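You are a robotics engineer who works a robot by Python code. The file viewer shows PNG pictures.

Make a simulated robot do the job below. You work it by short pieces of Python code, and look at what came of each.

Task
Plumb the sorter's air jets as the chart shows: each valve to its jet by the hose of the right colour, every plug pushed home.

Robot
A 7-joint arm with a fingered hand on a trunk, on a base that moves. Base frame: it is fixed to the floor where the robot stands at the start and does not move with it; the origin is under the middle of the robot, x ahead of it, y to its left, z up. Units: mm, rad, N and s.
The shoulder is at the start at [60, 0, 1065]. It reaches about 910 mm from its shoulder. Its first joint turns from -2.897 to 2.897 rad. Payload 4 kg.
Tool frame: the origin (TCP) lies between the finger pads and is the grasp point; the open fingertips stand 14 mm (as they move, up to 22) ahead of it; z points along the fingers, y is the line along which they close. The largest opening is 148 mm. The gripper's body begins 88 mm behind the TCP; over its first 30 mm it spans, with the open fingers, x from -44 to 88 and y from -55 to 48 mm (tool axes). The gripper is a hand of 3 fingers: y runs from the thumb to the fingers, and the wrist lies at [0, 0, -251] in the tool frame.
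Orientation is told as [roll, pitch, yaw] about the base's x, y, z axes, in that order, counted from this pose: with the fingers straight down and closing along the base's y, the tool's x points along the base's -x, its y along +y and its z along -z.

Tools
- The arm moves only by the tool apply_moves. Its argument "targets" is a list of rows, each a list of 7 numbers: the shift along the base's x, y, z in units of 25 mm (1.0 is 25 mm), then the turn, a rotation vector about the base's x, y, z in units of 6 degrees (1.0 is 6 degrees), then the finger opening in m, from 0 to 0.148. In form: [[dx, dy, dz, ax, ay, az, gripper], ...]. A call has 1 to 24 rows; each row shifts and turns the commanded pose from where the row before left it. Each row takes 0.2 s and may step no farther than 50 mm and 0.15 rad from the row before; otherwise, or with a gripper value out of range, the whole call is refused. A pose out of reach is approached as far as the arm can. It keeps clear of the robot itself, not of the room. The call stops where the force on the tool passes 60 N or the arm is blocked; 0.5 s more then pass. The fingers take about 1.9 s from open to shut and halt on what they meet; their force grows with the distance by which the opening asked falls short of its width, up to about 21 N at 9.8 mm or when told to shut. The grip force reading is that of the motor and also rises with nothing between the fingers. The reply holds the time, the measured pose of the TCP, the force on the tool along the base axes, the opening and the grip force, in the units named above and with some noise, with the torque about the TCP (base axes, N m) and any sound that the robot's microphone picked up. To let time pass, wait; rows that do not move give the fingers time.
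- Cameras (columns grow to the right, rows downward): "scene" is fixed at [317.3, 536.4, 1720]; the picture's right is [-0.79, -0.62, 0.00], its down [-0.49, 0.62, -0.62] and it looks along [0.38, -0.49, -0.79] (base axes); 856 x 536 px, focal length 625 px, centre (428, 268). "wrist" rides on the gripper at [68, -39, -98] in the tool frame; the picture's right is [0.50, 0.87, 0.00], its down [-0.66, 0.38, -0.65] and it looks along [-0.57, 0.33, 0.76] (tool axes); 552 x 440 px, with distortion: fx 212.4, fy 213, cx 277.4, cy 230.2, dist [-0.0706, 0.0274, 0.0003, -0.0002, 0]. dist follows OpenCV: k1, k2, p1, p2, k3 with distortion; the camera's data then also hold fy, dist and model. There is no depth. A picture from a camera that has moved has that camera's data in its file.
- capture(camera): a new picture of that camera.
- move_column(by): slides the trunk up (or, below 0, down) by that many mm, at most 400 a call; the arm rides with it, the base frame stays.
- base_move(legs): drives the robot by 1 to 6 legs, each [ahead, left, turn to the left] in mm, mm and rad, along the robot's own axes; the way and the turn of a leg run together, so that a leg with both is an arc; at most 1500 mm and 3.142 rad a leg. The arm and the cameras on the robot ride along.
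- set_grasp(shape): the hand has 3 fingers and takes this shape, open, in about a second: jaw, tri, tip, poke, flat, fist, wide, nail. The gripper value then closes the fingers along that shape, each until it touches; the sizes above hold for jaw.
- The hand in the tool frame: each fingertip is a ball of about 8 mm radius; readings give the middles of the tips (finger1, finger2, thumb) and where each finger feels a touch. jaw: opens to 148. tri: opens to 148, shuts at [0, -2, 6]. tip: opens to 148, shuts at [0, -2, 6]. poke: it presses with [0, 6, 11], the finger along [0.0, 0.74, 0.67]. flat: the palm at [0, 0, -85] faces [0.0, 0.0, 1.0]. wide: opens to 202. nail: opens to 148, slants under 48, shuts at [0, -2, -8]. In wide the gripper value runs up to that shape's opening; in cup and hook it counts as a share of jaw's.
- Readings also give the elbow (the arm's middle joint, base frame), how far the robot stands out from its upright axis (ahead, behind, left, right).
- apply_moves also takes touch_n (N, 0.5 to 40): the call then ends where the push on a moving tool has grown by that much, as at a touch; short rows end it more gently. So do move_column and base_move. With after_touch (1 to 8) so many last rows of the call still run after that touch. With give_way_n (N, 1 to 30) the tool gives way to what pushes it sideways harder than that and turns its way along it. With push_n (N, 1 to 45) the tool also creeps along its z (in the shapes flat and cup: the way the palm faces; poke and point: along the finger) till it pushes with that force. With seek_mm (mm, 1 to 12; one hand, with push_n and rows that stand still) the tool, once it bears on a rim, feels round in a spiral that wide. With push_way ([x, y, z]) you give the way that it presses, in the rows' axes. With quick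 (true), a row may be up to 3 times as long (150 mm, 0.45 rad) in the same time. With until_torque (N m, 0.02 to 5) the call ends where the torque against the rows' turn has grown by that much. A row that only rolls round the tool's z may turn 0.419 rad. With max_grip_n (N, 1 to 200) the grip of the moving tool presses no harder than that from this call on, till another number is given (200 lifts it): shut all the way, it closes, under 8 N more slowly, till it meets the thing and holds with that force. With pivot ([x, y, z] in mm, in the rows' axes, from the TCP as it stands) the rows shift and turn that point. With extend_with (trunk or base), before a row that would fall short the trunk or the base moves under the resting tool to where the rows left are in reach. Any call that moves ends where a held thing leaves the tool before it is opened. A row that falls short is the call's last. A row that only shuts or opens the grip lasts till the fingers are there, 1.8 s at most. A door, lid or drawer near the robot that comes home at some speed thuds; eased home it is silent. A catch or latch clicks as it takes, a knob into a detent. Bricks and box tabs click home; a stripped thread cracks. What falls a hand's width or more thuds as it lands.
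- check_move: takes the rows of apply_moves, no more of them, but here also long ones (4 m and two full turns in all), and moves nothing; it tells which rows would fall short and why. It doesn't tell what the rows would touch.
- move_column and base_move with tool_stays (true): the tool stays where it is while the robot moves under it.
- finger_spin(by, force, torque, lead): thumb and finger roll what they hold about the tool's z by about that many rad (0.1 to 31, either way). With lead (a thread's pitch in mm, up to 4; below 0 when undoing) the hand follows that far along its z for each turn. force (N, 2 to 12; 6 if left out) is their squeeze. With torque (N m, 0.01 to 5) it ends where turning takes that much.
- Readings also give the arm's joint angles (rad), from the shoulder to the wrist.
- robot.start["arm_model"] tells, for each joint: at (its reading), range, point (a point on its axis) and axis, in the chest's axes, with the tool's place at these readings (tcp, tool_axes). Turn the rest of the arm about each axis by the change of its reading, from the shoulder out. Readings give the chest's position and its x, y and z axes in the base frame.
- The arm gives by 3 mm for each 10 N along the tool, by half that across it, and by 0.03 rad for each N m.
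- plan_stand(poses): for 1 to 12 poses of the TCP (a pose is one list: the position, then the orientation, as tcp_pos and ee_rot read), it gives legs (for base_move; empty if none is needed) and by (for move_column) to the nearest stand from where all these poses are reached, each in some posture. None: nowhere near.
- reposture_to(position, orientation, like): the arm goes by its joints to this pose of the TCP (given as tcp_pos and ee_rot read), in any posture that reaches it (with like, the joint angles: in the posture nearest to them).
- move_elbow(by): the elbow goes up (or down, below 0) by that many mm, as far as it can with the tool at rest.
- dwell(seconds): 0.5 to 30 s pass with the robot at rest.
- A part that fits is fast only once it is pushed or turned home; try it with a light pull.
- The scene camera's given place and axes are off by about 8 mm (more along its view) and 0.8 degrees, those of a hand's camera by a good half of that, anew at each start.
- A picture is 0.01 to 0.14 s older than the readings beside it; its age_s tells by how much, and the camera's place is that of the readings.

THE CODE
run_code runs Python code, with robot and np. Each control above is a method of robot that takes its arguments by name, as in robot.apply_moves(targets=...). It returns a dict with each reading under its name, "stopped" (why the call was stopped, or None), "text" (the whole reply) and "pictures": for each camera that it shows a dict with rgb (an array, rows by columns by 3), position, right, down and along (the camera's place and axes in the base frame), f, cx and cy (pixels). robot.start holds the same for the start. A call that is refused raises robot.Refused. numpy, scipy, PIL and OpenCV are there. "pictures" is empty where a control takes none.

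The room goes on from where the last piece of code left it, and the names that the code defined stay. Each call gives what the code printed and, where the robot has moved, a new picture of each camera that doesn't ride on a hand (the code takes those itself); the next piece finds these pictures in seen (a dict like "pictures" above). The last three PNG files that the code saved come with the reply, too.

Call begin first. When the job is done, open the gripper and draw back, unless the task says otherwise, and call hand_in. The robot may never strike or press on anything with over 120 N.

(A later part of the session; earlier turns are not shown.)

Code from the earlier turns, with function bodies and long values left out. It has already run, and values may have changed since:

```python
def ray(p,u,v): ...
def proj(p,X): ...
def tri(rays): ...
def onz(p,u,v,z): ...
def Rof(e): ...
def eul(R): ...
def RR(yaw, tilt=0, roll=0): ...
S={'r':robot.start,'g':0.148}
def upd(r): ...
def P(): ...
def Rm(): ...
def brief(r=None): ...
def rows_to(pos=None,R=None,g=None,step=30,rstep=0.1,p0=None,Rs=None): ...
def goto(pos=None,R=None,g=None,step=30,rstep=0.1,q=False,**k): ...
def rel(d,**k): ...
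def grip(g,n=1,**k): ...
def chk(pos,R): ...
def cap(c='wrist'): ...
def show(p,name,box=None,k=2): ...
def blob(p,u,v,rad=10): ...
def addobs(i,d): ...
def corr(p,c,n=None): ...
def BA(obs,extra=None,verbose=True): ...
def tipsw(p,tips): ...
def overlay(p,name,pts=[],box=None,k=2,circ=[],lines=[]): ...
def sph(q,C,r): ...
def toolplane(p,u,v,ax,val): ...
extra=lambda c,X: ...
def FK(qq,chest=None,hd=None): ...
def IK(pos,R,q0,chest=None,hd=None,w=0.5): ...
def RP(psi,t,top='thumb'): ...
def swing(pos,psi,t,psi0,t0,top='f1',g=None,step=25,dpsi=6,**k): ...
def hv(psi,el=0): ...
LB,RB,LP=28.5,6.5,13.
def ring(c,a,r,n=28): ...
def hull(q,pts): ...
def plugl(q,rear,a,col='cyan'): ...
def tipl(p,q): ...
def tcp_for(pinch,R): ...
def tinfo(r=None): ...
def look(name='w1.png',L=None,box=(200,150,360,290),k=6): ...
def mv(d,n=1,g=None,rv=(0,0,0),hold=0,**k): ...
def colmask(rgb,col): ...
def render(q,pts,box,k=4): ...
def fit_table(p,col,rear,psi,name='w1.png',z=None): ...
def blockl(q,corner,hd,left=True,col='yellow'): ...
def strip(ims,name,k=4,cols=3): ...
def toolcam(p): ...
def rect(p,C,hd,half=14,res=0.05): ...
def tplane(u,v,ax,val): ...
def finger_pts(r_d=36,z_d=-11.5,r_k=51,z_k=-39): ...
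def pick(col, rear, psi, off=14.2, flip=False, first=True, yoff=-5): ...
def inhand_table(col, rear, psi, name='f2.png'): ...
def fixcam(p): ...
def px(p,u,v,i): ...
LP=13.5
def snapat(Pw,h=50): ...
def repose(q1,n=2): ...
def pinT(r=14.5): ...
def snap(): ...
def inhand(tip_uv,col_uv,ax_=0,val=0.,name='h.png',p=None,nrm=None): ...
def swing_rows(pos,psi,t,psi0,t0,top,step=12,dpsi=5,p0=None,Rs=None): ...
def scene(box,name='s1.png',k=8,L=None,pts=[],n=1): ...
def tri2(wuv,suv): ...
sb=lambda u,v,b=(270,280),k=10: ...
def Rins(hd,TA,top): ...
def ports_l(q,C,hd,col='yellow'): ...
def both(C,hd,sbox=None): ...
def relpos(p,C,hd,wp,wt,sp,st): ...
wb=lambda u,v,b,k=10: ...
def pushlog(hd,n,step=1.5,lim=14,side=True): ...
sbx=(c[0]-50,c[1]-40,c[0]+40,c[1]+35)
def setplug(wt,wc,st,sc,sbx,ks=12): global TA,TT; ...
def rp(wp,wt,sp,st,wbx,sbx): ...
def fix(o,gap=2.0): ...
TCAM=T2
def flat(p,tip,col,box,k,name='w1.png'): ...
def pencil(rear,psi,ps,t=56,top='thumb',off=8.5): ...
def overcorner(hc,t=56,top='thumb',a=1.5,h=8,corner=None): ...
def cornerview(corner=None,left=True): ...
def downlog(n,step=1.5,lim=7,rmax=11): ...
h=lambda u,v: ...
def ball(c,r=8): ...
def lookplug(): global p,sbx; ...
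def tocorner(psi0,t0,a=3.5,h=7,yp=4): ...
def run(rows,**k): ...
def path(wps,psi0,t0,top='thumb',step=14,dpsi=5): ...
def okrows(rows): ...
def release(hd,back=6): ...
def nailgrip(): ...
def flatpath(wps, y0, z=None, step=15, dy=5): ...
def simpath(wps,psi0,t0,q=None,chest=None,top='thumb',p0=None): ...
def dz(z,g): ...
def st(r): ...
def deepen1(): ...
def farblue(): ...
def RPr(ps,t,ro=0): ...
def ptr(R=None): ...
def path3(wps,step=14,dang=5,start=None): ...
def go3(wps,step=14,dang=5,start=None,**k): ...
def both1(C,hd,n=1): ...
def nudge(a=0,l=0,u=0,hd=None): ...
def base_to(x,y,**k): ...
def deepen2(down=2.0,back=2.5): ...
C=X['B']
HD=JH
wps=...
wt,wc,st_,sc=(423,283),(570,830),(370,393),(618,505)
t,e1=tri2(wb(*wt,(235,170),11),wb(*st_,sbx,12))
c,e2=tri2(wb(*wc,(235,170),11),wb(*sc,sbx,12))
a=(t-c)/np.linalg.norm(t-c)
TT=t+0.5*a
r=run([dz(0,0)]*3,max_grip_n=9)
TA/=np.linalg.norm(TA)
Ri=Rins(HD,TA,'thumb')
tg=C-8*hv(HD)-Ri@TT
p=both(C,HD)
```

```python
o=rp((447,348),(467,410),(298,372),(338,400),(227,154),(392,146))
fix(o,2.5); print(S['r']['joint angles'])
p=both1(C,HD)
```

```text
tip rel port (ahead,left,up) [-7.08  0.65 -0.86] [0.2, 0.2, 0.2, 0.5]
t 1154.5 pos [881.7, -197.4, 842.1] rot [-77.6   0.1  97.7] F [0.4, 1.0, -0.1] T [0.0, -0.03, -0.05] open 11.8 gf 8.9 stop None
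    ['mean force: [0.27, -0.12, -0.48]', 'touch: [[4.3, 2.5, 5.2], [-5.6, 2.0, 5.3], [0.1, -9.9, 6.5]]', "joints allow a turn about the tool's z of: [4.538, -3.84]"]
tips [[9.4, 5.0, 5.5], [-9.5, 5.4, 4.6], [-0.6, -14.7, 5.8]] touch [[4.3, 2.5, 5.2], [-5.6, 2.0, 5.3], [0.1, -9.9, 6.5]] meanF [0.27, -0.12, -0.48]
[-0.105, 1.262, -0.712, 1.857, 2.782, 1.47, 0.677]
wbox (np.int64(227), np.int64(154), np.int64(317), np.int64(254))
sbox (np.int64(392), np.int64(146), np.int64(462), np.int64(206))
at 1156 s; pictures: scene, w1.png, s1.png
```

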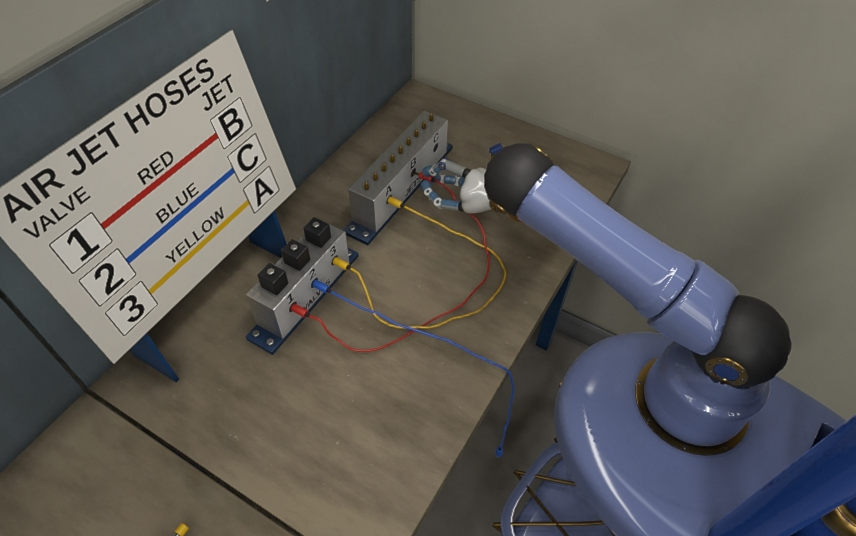

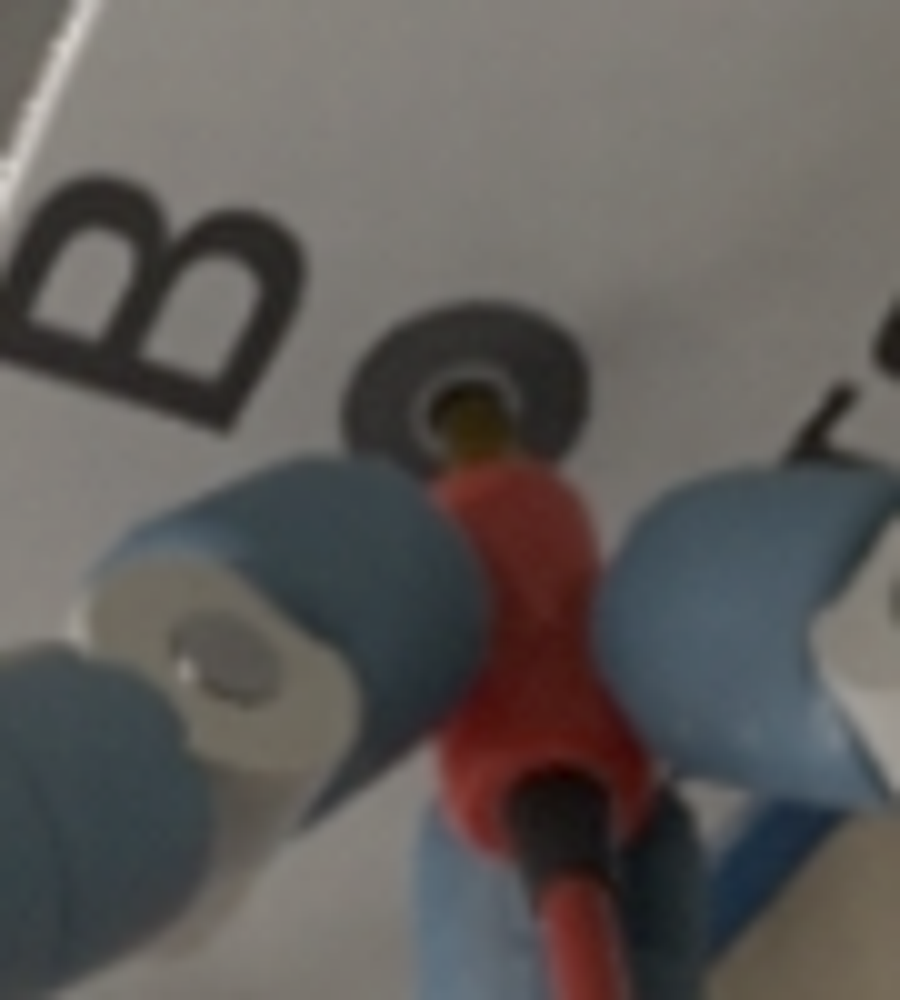

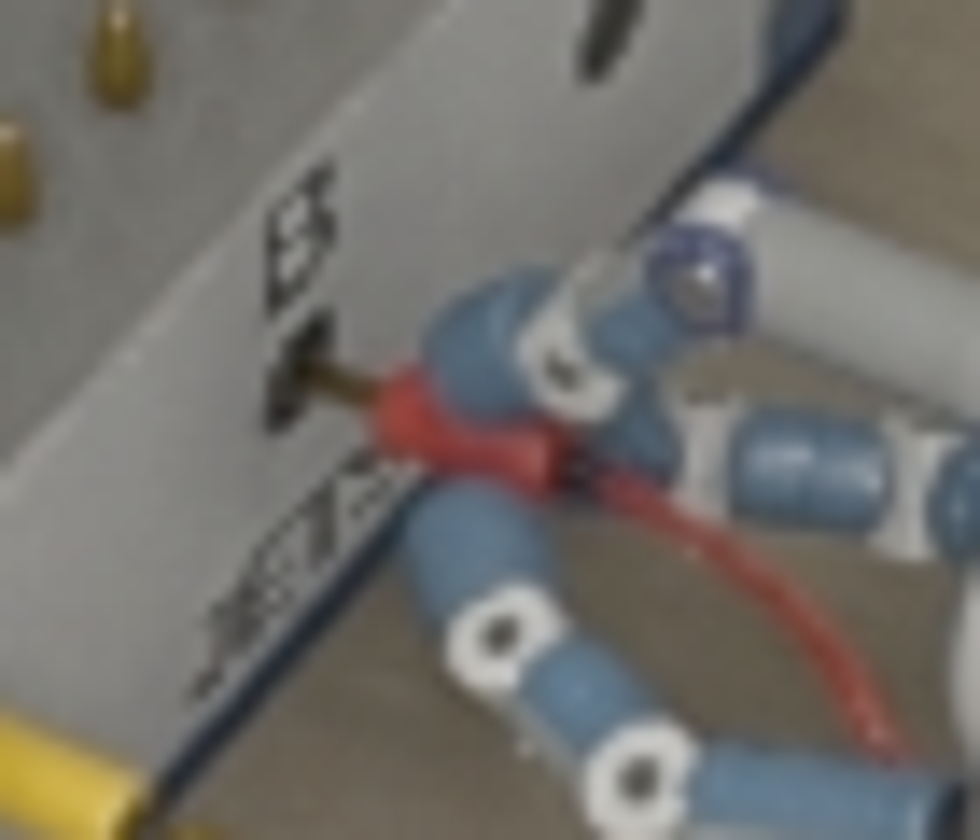

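```python
o=rp((467,410),(471,418),(298,372),(307,372),(227,154),(392,146))
nudge(0,-o[1]*.7,-o[2]*.7)
r=pushlog(HD,4,lim=3.5)
```

```text
tip rel port (ahead,left,up) [-1.41 -0.33  0.16] [0.1, 0.1, 0.1, 0.2]
depth -2.9 push,left,up [-0.24 -0.1  -0.36] T [-0.02, 0.01, 0.02] 12.0 9.0 []
0 depth -1.8 push,left,up [ 0.02  0.42 -0.14] open 11.1 gf 9.1 [] None
1 depth -0.2 push,left,up [ 0.12  0.12 -0.45] open 11.1 gf 9.2 [] None
2 depth 1.5 push,left,up [ 0.35  0.62 -0.02] open 11.3 gf 8.9 [] None
3 depth 2.0 push,left,up [1.25 0.33 0.67] open 11.4 gf 8.5 [] None
at 1168 s; pictures: scene, w2.png
```

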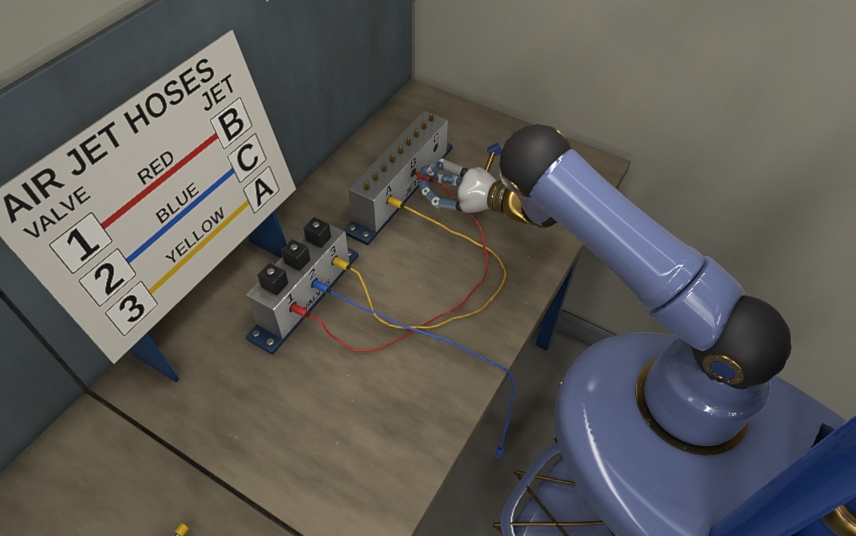

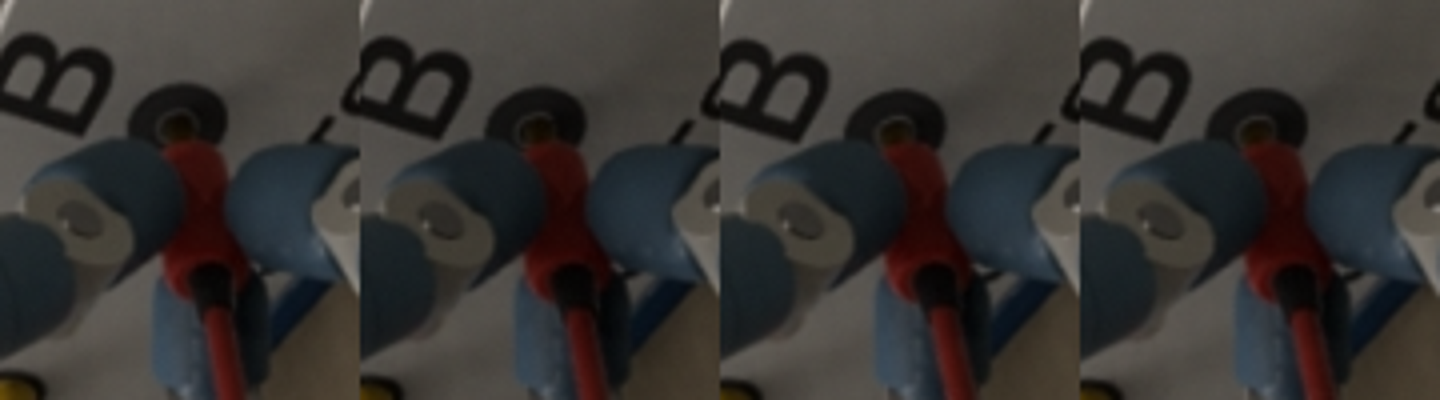

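```python
nudge(1.5,0,0)
r=run([[*map(float,1.0*hv(HD)/25),0,0,0,0]]+[dz(0,0)]*3,max_grip_n=200); st(r)
r=pushlog(HD,8,lim=17); tinfo()
```

```text
depth 2.5 push,left,up [ 1.89 -0.25  0.77] T [0.0, -0.04, 0.01] 12.3 8.8 []
[888.6, -197.0, 843.4] F [-2.93, -0.23, 0.37] op 13.1 gf 21.0 [[8.9, 5.9, 4.9], [-10.9, 5.5, 4.7], [0.4, -13.1, 5.3]] [[5.8, 3.1, 3.9], [-6.1, 3.3, 3.7], [-0.4, -9.1, 4.9]] None
0 depth 5.4 push,left,up [4.14 0.27 0.78] open 13.4 gf 20.7 [] None
1 depth 6.7 push,left,up [3.31 0.67 0.24] open 13.3 gf 21.0 [] None
2 depth 6.9 push,left,up [ 5.03  0.12 -0.14] open 13.3 gf 21.1 [] None
3 depth 9.4 push,left,up [7.47 1.22 0.06] open 13.4 gf 21.1 [] None
4 depth 9.4 push,left,up [7.88 0.97 0.11] open 12.6 gf 21.3 [] None
5 depth 9.9 push,left,up [11.14  2.08  0.08] open 12.6 gf 21.5 [] None
6 depth 8.9 push,left,up [13.19  1.99  0.24] open 12.6 gf 21.4 [] None
7 depth 9.4 push,left,up [14.9   1.44  0.08] open 13.1 gf 21.1 [] None
tips [[9.4, 5.8, 3.9], [-9.1, 6.2, 5.0], [0.6, -12.6, 5.0]] touch [[4.5, 3.0, 4.1], [-6.5, 2.8, 3.7], [0.8, -8.9, 5.5]] meanF [-14.96, -0.6, 0.08]
at 1192 s; pictures: scene, w2.png
```

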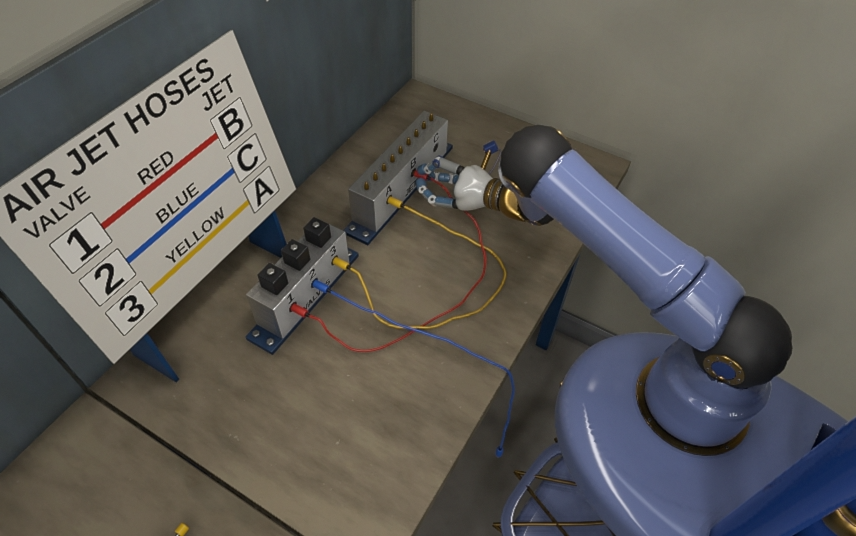

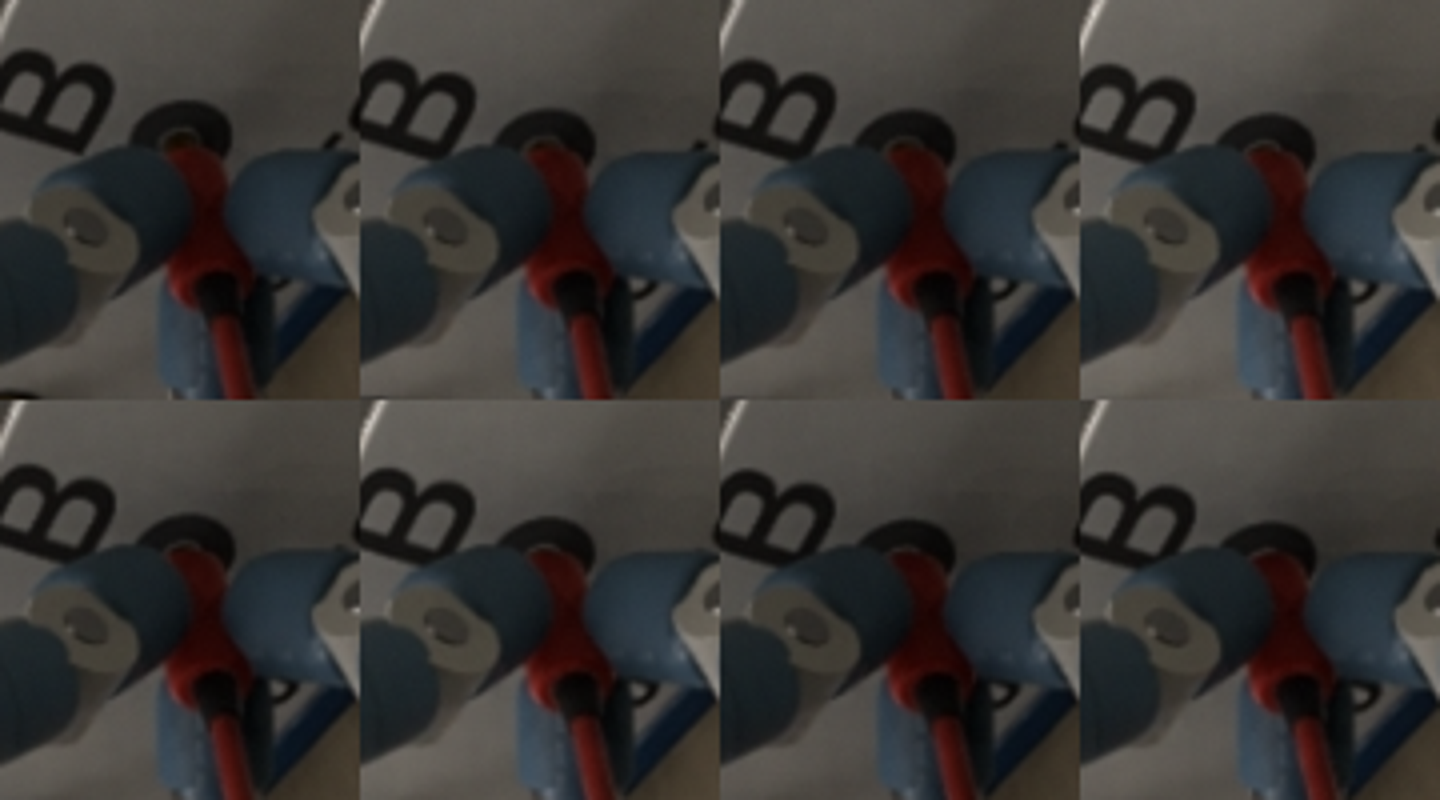

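```python
ims=[nudge(0.5,0.5,0.8)]
last=15
for i in range(5):
    ims.append(nudge(1.3,0,0))
    f=-np.array(S['r']['mean force'])@hv(HD)
    if f>21 or f<last-2: break
    last=f
strip(ims,'w2.png',k=4,cols=4); tinfo()
```

```text
depth 9.9 push,left,up [15.26  1.56 -1.28] T [0.03, -0.04, 0.08] 13.1 20.7 []
depth 14.7 push,left,up [13.72  0.64 -1.3 ] T [0.0, -0.04, 0.03] 14.0 20.9 []
depth 14.5 push,left,up [12.98  1.08 -2.05] T [0.03, -0.03, 0.06] 13.4 21.1 []
depth 14.8 push,left,up [15.66  1.52 -2.45] T [0.0, -0.03, 0.02] 13.3 21.4 []
depth 15.0 push,left,up [18.91  1.65 -2.3 ] T [0.03, -0.01, 0.03] 13.6 21.4 []
depth 15.3 push,left,up [20.52  1.6  -2.46] T [0.01, -0.02, 0.02] 13.8 20.6 []
tips [[8.9, 5.3, 5.4], [-9.4, 7.3, 5.5], [0.7, -11.5, 3.8]] touch [[5.0, 4.0, 3.7], [-6.3, 3.8, 3.6], [-0.3, -7.2, 4.5]] meanF [-20.55, -1.2, -2.46]
at 1207 s; pictures: scene, w2.png
```

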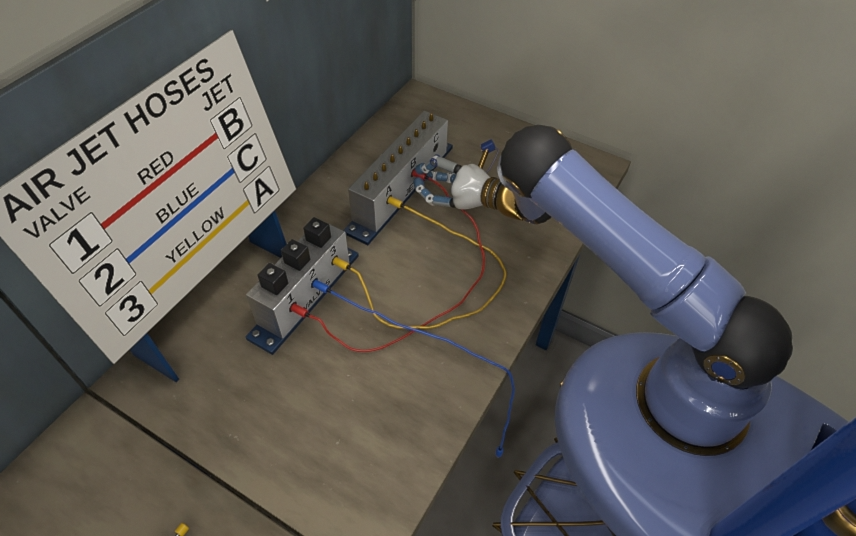

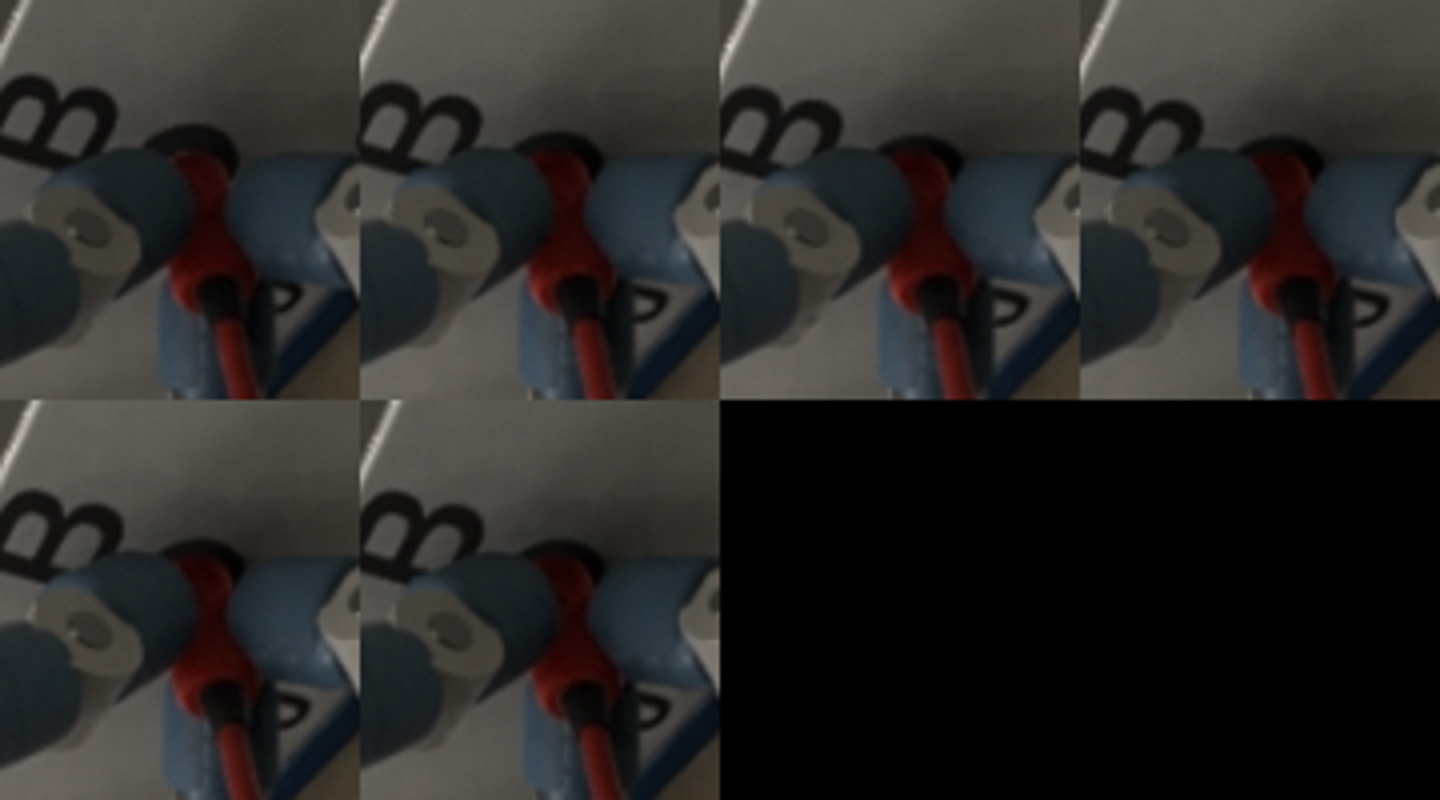

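```python
nudge(-1,0,-0.6)
release(HD,back=8)
scene((350,120,490,240),k=8)
```

```text
depth 15.4 push,left,up [19.79  0.37 -0.83] T [0.03, 0.0, 0.01] 13.9 20.8 []
t 1213.1 pos [898.9, -194.2, 842.7] rot [-77.6  -0.1  97.7] F [-0.8, 0.2, -0.7] T [0.01, -0.05, -0.01] open 13.1 gf 21.3 stop None
    ['mean force: [-1.18, -0.21, -0.11]', 'touch: [[5.0, 3.0, 4.2], [-6.2, 2.6, 5.6], [0.6, -8.1, 5.1]]', "joints allow a turn about the tool's z of: [4.538, -3.84]"]
tips [[8.9, 5.9, 5.2], [-9.1, 5.6, 5.3], [0.4, -13.5, 4.2]] touch [[5.0, 3.0, 4.2], [-6.2, 2.6, 5.6], [0.6, -8.1, 5.1]] meanF [-1.18, -0.21, -0.11]
t 1214.3 pos [898.7, -194.3, 842.5] rot [-77.7   0.1  97.7] F [1.3, 1.0, 0.6] T [0.01, -0.07, -0.01] open 13.0 gf 21.5 stop None
    ['mean force: [1.15, 1.19, 0.31]', 'touch: [[5.7, 3.1, 3.9], [-5.8, 3.0, 4.8], [0.1, -7.4, 4.4]]', "joints allow a turn about the tool's z of: [4.538, -3.84]"]
tips [[8.9, 5.9, 5.2], [-9.3, 5.7, 4.9], [0.4, -13.5, 4.2]] touch [[5.7, 3.1, 3.9], [-5.8, 3.0, 4.8], [0.1, -7.4, 4.4]] meanF [1.15, 1.19, 0.31]
t 1215.5 pos [898.6, -194.5, 842.4] rot [-77.7   0.1  97.7] F [1.6, 1.7, 1.0] T [-0.02, -0.06, 0.02] open 13.0 gf 21.7 stop None
    ['mean force: [1.64, 1.97, 1.53]', 'touch: [[5.6, 2.9, 4.2], [-5.3, 2.8, 5.2], [0.2, -7.9, 5.4]]', "joints allow a turn about the tool's z of: [4.538, -3.84]"]
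tips [[8.9, 5.9, 5.2], [-9.3, 5.7, 4.9], [0.4, -13.5, 4.2]] touch [[5.6, 2.9, 4.2], [-5.3, 2.8, 5.2], [0.2, -7.9, 5.4]] meanF [1.64, 1.97, 1.53]
t 1216.8 pos [898.4, -194.4, 842.4] rot [-77.7   0.1  97.6] F [4.0, 1.3, 0.4] T [0.0, -0.05, -0.02] open 13.1 gf 21.0 stop None
    ['mean force: [5.23, 1.26, 1.2]', 'touch: [[5.5, 2.4, 3.8], [-6.5, 2.7, 4.7], [0.2, -8.6, 5.3]]', "joints allow a turn about the tool's z of: [4.538, -3.84]"]
tips [[8.9, 5.9, 5.2], [-9.3, 5.7, 4.9], [0.4, -13.5, 4.2]] touch [[5.5, 2.4, 3.8], [-6.5, 2.7, 4.7], [0.2, -8.6, 5.3]] meanF [5.23, 1.26, 1.2]
pull 5.352612826932874
t 1218.1 pos [898.6, -194.5, 842.6] rot [-77.6  -0.1  97.7] F [2.5, 1.8, -0.2] T [0.03, -0.06, 0.02] open 13.1 gf 21.5 stop None
    ['touch: [[5.7, 2.3, 5.2], [-6.2, 2.9, 4.5], [-0.7, -8.5, 5.8]]', "joints allow a turn about the tool's z of: [4.538, -3.84]"]
tips [[8.3, 5.0, 4.2], [-9.3, 5.7, 4.9], [0.4, -13.5, 4.2]] touch [[5.7, 2.3, 5.2], [-6.2, 2.9, 4.5], [-0.7, -8.5, 5.8]] meanF None
t 1219.9 pos [897.4, -194.8, 843.1] rot [-77.6  -0.1  97.7] F [-0.6, -1.6, 0.8] T [-0.02, 0.02, -0.01] open 30.1 gf 0.2 stop None
    ['mean force: [0.62, 0.61, -0.3]', "joints allow a turn about the tool's z of: [4.538, -3.84]"]
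t 1222.2 pos [875.2, -197.9, 846.7] rot [-77.6  -0.1  97.7] F [0.0, 0.4, 0.1] T [-0.01, 0.02, 0.03] open 30.8 gf 0.1 stop None
    ["joints allow a turn about the tool's z of: [4.538, -3.84]"]
tips [[20.2, 11.8, 5.6], [-20.8, 11.8, 5.4], [0.2, -24.3, 6.5]] touch None meanF None
t 1225.3 pos [864.8, -197.8, 891.0] rot [-77.6  -0.1  97.7] F [0.4, 0.4, -0.8] T [0.01, -0.01, 0.03] open 30.8 gf 0.1 stop None
    ["joints allow a turn about the tool's z of: [4.363, -3.84]"]
tips [[20.2, 11.8, 5.6], [-20.8, 11.8, 5.4], [0.2, -24.3, 6.5]] touch None meanF None
at 1227 s; pictures: scene, w2.png, s1.png
```

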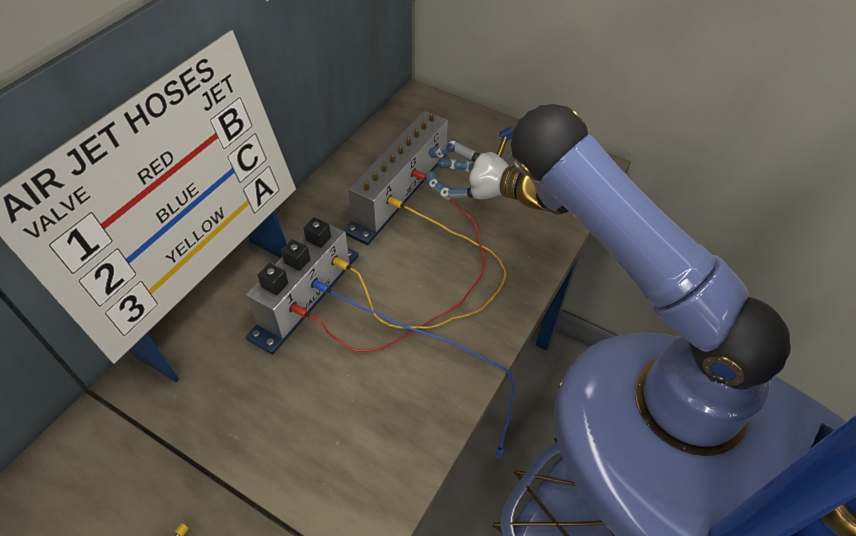

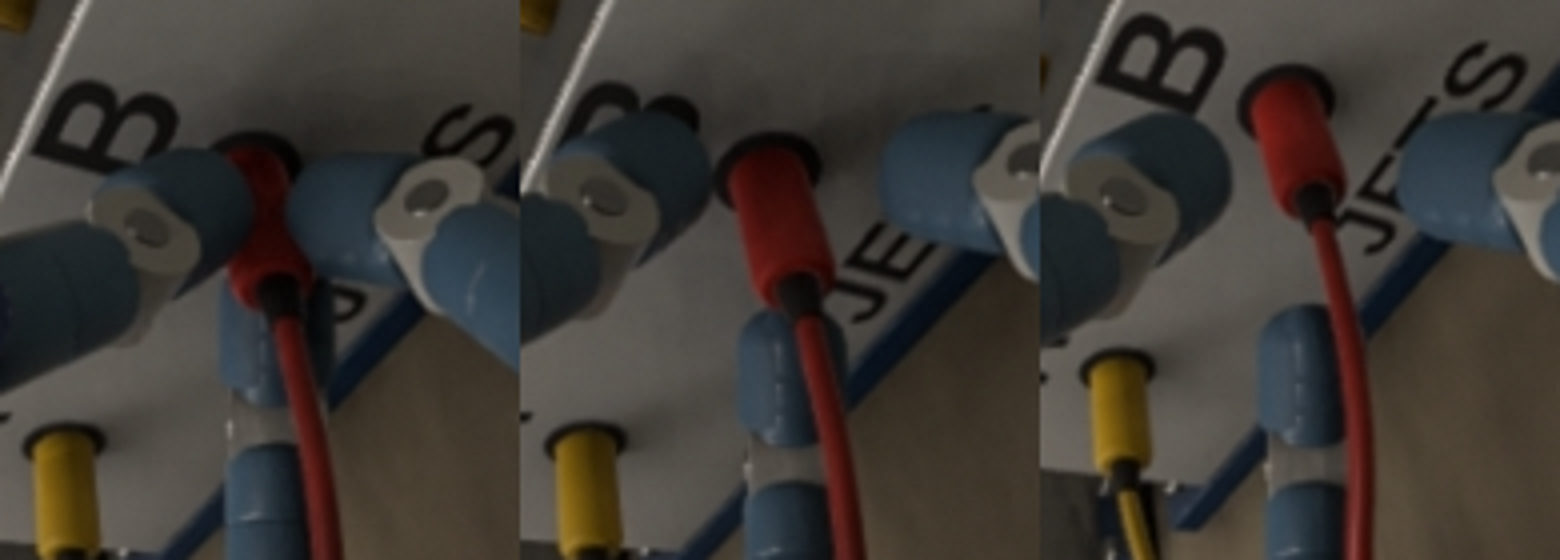

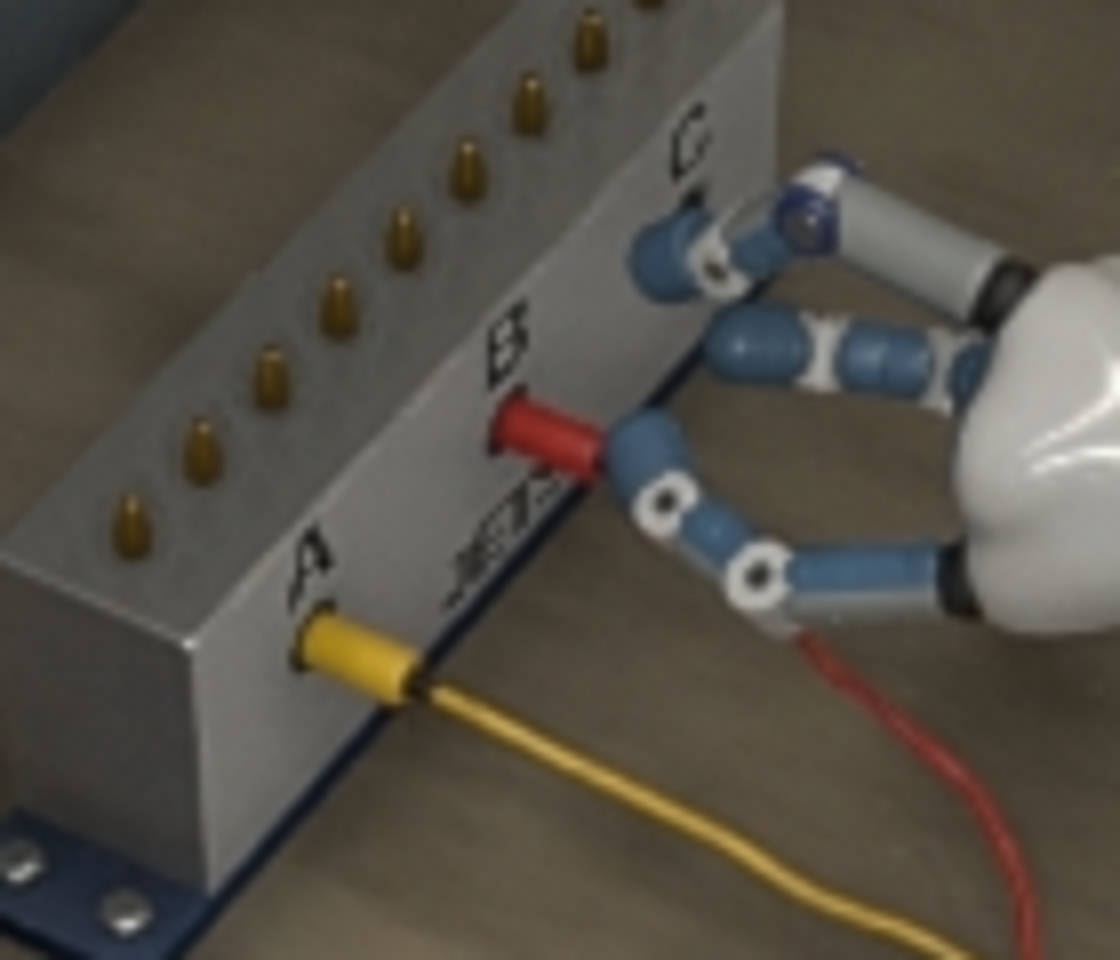

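```python
go3([((840,-200,960),6,62,0)])
BP=np.array([510,26,442.])
def Rair(hh,lean): return RP(hh+180,-lean)
for bx,by,tz in [(0,0,-150),(0,0,-250),(0,-50,-200),(-50,0,-250),(0,80,-200)]:
    chest=np.array([bx+2,by,1066+tz])
    for hh in (45,60):
        R=Rair(hh,33)
        q,e=IK(BP+[0,0,15],R,np.array([0,1.0,0,1.4,0,0.8,-1.0]),chest,0)
        pts=FK(q,chest,0)[2]
        print((bx,by,tz),hh,q,round(e,1),'elbow',pts[3].round(),'wrist',pts[5].round())
```

```text
every row is in reach
t 1231.4 pos [840.3, -201.2, 961.5] rot [-62.1   0.1  96. ] F [0.4, 0.0, 0.4] T [0.01, 0.01, 0.0] open 30.8 gf 0.0 stop None
    ["joints allow a turn about the tool's z of: [2.443, -4.712]"]
[-0.188, 0.733, -0.845, 2.065, 2.25, 1.047, 0.841] [512.3, -16.2, 1301.2] [ 5.9 62.1 -0.1]
(0, 0, -150) 45 [ 0.68  1.36  0.49  1.93 -0.34 -0.25 -1.05] 0.0 elbow [ 333. -199.  955.] wrist [414. -71. 667.]
(0, 0, -150) 60 [ 0.77  1.41  0.59  1.82 -0.33  0.02 -1.36] 0.0 elbow [ 318. -221.  939.] wrist [442. -92. 667.]
(0, 0, -250) 45 [ 0.73  1.08  0.58  2.11 -0.24 -0.16 -1.03] 0.0 elbow [ 306. -194.  949.] wrist [414. -71. 667.]
(0, 0, -250) 60 [ 0.81  1.14  0.66  2.   -0.21  0.09 -1.34] 0.0 elbow [ 296. -216.  931.] wrist [442. -92. 667.]
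(0, -50, -200) 45 [ 0.53  1.2   0.49  2.05 -0.24 -0.31 -0.94] 0.0 elbow [ 351. -200.  959.] wrist [414. -71. 667.]
(0, -50, -200) 60 [ 0.65  1.26  0.59  1.95 -0.28 -0.05 -1.22] 0.0 elbow [ 337. -233.  941.] wrist [442. -92. 667.]
(-50, 0, -250) 45 [ 0.68  1.12  0.6   1.94 -0.15 -0.04 -1.09] 0.0 elbow [ 270. -183.  937.] wrist [414. -71. 667.]
(-50, 0, -250) 60 [ 0.73  1.17  0.65  1.81 -0.11  0.2  -1.4 ] 0.0 elbow [ 266. -198.  920.] wrist [442. -92. 667.]
(0, 80, -200) 45 [ 0.95  1.26  0.6   1.95 -0.29 -0.03 -1.24] 0.0 elbow [ 271. -176.  940.] wrist [414. -71. 667.]
(0, 80, -200) 60 [ 0.96  1.3   0.64  1.82 -0.21  0.22 -1.56] 0.0 elbow [ 270. -180.  929.] wrist [442. -92. 667.]
at 1232 s; pictures: scene
```

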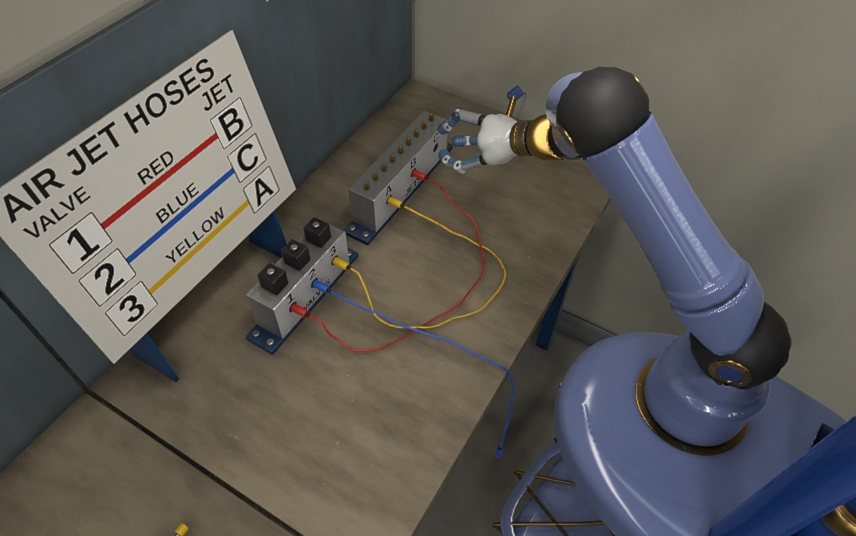

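```python
go3([((800,-190,1000),20,30,0)])
base_to(0,-20)
p0=P(); print(p0)
w=[((580,-140,980),50,0),((560,-110,960),150,0),((540,-80,940),240,0)]
q=simpath(w,*ptr()[:2])
rows=path3([(a,b,c,0) for a,b,c in w],dang=7); okrows(rows)
```

```text
every row is in reach
t 1236.8 pos [801.0, -191.3, 997.8] rot [-30.    0.2 109.7] F [-0.4, -0.5, 0.7] T [0.0, -0.01, 0.0] open 30.8 gf 0.2 stop None
    ["joints allow a turn about the tool's z of: [1.396, -4.887]"]
[-0.307, 0.658, -1.061, 1.728, 1.21, 1.058, 1.58] [487.9, 2.5, 1323.2] [19.4 30.  -0.3]
t 1239.0 pos [588.3, -177.9, 999.3] rot [-30.    0.2 109.6] F [-0.6, -0.7, -0.1] T [0.0, -0.01, 0.03] open 30.8 gf 0.0 stop None
[-7.3, -18.6, -0.005] [-0.307, 0.658, -1.061, 1.728, 1.211, 1.058, 1.578]
[ 588.3 -177.9  999.3]
[ 580 -140  980] 50 0 [-0.37  0.88 -1.09  1.34  0.77  1.37  1.56] 0.0
[ 560 -110  960] 150 0 [-0.31  0.68 -0.74  1.5   0.48  1.15 -0.  ] 0.0
[540 -80 940] 240 0 [-0.16  0.56 -0.39  1.64  0.24  0.99 -1.36] 0.0
every row is in reach
at 1241 s; pictures: scene
```

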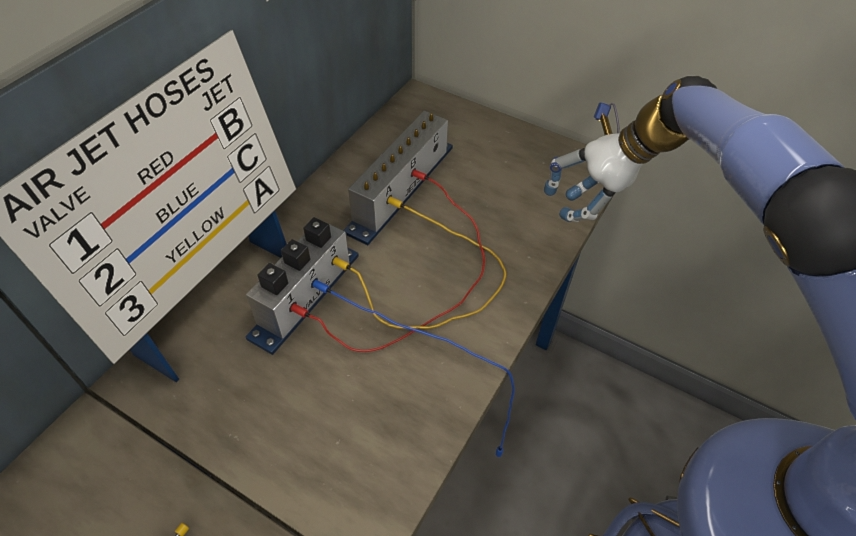

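```python
go3([(a,b,c,0) for a,b,c in w],dang=7)
go3([((430,-50,900),240,-10,0)],start=(240,0,0))
p=cap(); show(p,'w1.png')
```

```text
every row is in reach
t 1252.4 pos [540.8, -79.8, 940.3] rot [  0.1  -0.1 -29.9] F [0.2, -0.3, -0.3] T [0.01, 0.0, -0.02] open 30.8 gf 0.0 stop None
    ["joints allow a turn about the tool's z of: [4.887, -2.618]"]
[-0.14, 0.55, -0.356, 1.635, 0.222, 0.997, -1.344] [261.2, -5.0, 1335.9] [ 33.6   0.1 153.4]
every row is in reach
t 1255.4 pos [430.8, -52.2, 897.7] rot [  9.9  -0.1 -30.2] F [0.8, -0.4, -0.6] T [-0.02, 0.0, -0.03] open 30.8 gf 0.0 stop None
    ["joints allow a turn about the tool's z of: [5.236, -2.793]"]
[-0.056, 0.312, -0.279, 2.189, 0.424, 0.641, -1.595] [193.6, -19.2, 1381.9] [ 59.1   9.9 179.3]
at 1256 s; pictures: scene, w1.png
```

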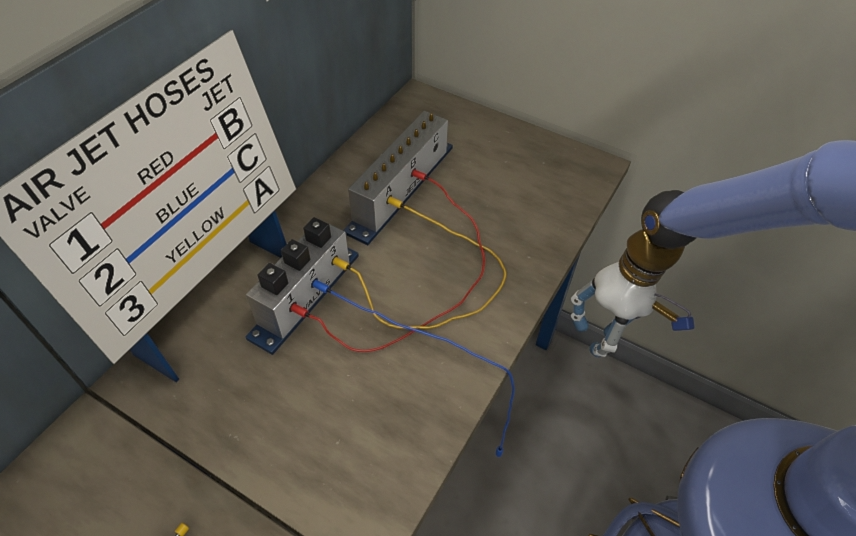

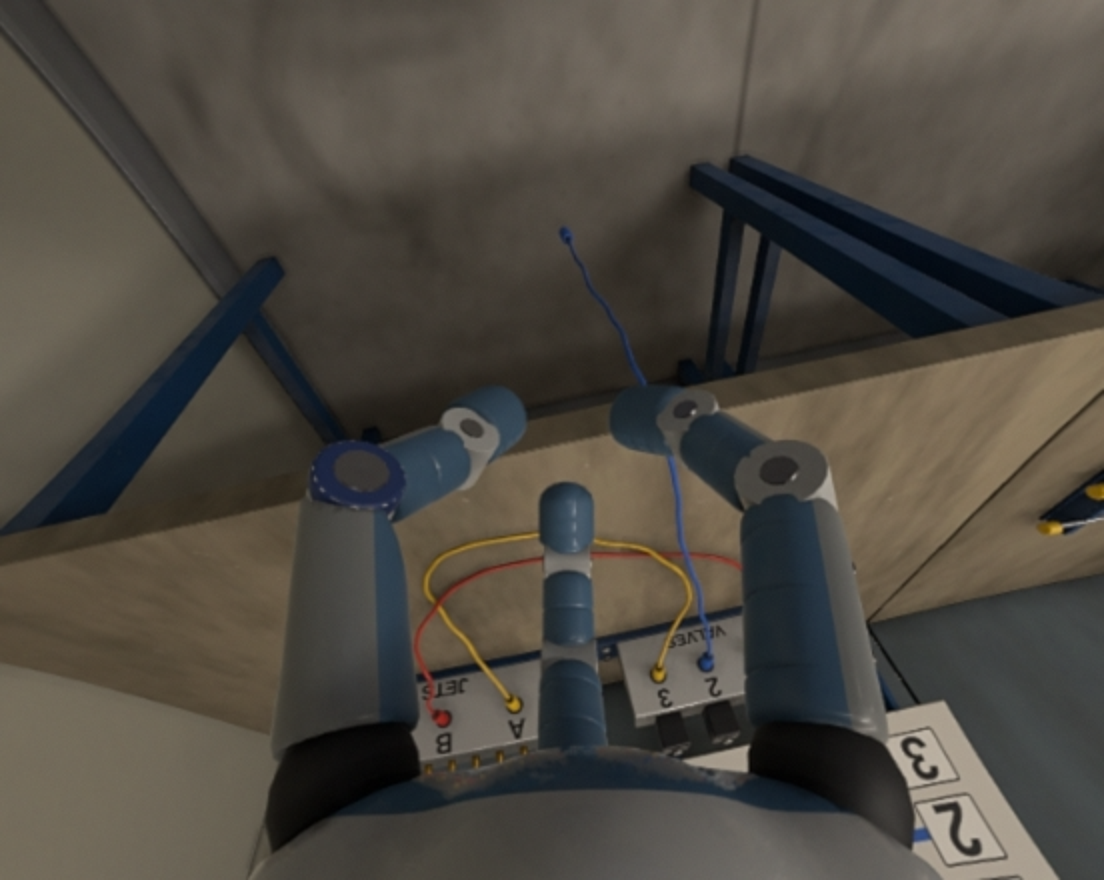

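```python
r=upd(robot.move_column(by=-250)); brief(r); print(r['chest position'],r['joint angles'])
print(robot.check_move(targets=path3([((440,-40,560),240,-25,0),((465,-25,490),240,-33,0)],start=(240,-10,0)))['text'])
go3([((440,-40,560),240,-25,0)],start=(240,-10,0))
p=cap(); show(p,'w1.png'); p1=p
```

```text
t 1262.6 pos [431.4, -51.7, 647.6] rot [  9.9  -0.1 -30.2] F [-0.3, -0.8, 0.0] T [-0.01, 0.0, 0.01] open 30.8 gf 0.0 stop None
[-4.6, -17.4, 820.2] [-0.079, 0.316, -0.304, 2.185, 0.435, 0.644, -1.604]
every row is in reach
fingertips at the last pose, as now bent (base frame): [[454.0, -4.0, 492.0], [489.0, -24.0, 492.0], [456.0, -40.0, 472.0]]
every row is in reach
t 1265.6 pos [439.2, -38.4, 560.4] rot [ 25.1   0.2 -30. ] F [-0.7, 0.4, 0.4] T [0.04, 0.0, 0.03] open 30.8 gf 0.0 stop None
    ["joints allow a turn about the tool's z of: [5.585, -2.618]"]
[0.394, 0.576, 0.079, 2.246, 1.051, 0.452, -2.368] [255.2, -100.6, 1082.0] [  60.4   25.1 -179.6]
at 1266 s; pictures: scene, w1.png
```

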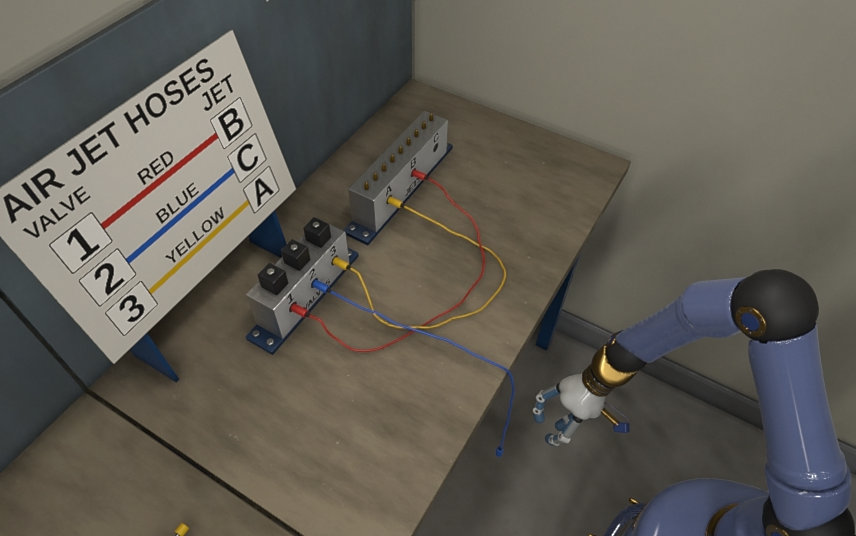

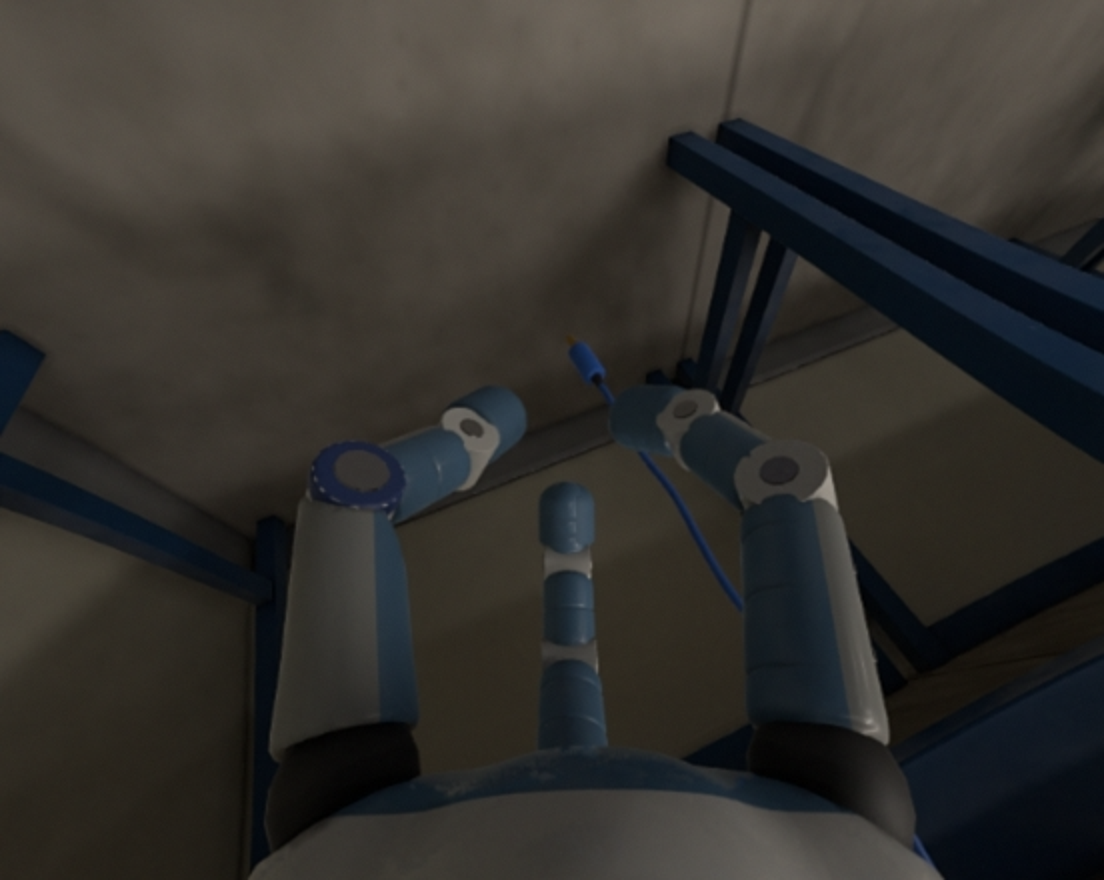

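```python
go3([((472,-12,470),240,-33,0)],start=(240,-25,0))
p=cap(); p2=p; show(p,'w2.png'); overlay(p,'w1.png',box=(235,150,365,290),k=7)
s=scene((470,400,560,480),k=11,n=3)
```

```text
every row is in reach
t 1271.8 pos [471.1, -14.6, 472.7] rot [ 33.    0.  -29.9] F [-0.3, 0.3, -0.2] T [0.03, 0.0, 0.03] open 30.8 gf 0.0 stop None
    ["joints allow a turn about the tool's z of: [5.76, -2.618]"]
[0.59, 0.939, 0.302, 2.107, 1.417, 0.333, -2.866] [300.5, -171.9, 991.3] [ 60.1  33.  180. ]
at 1275 s; pictures: scene, w2.png, w1.png, s1.png
```

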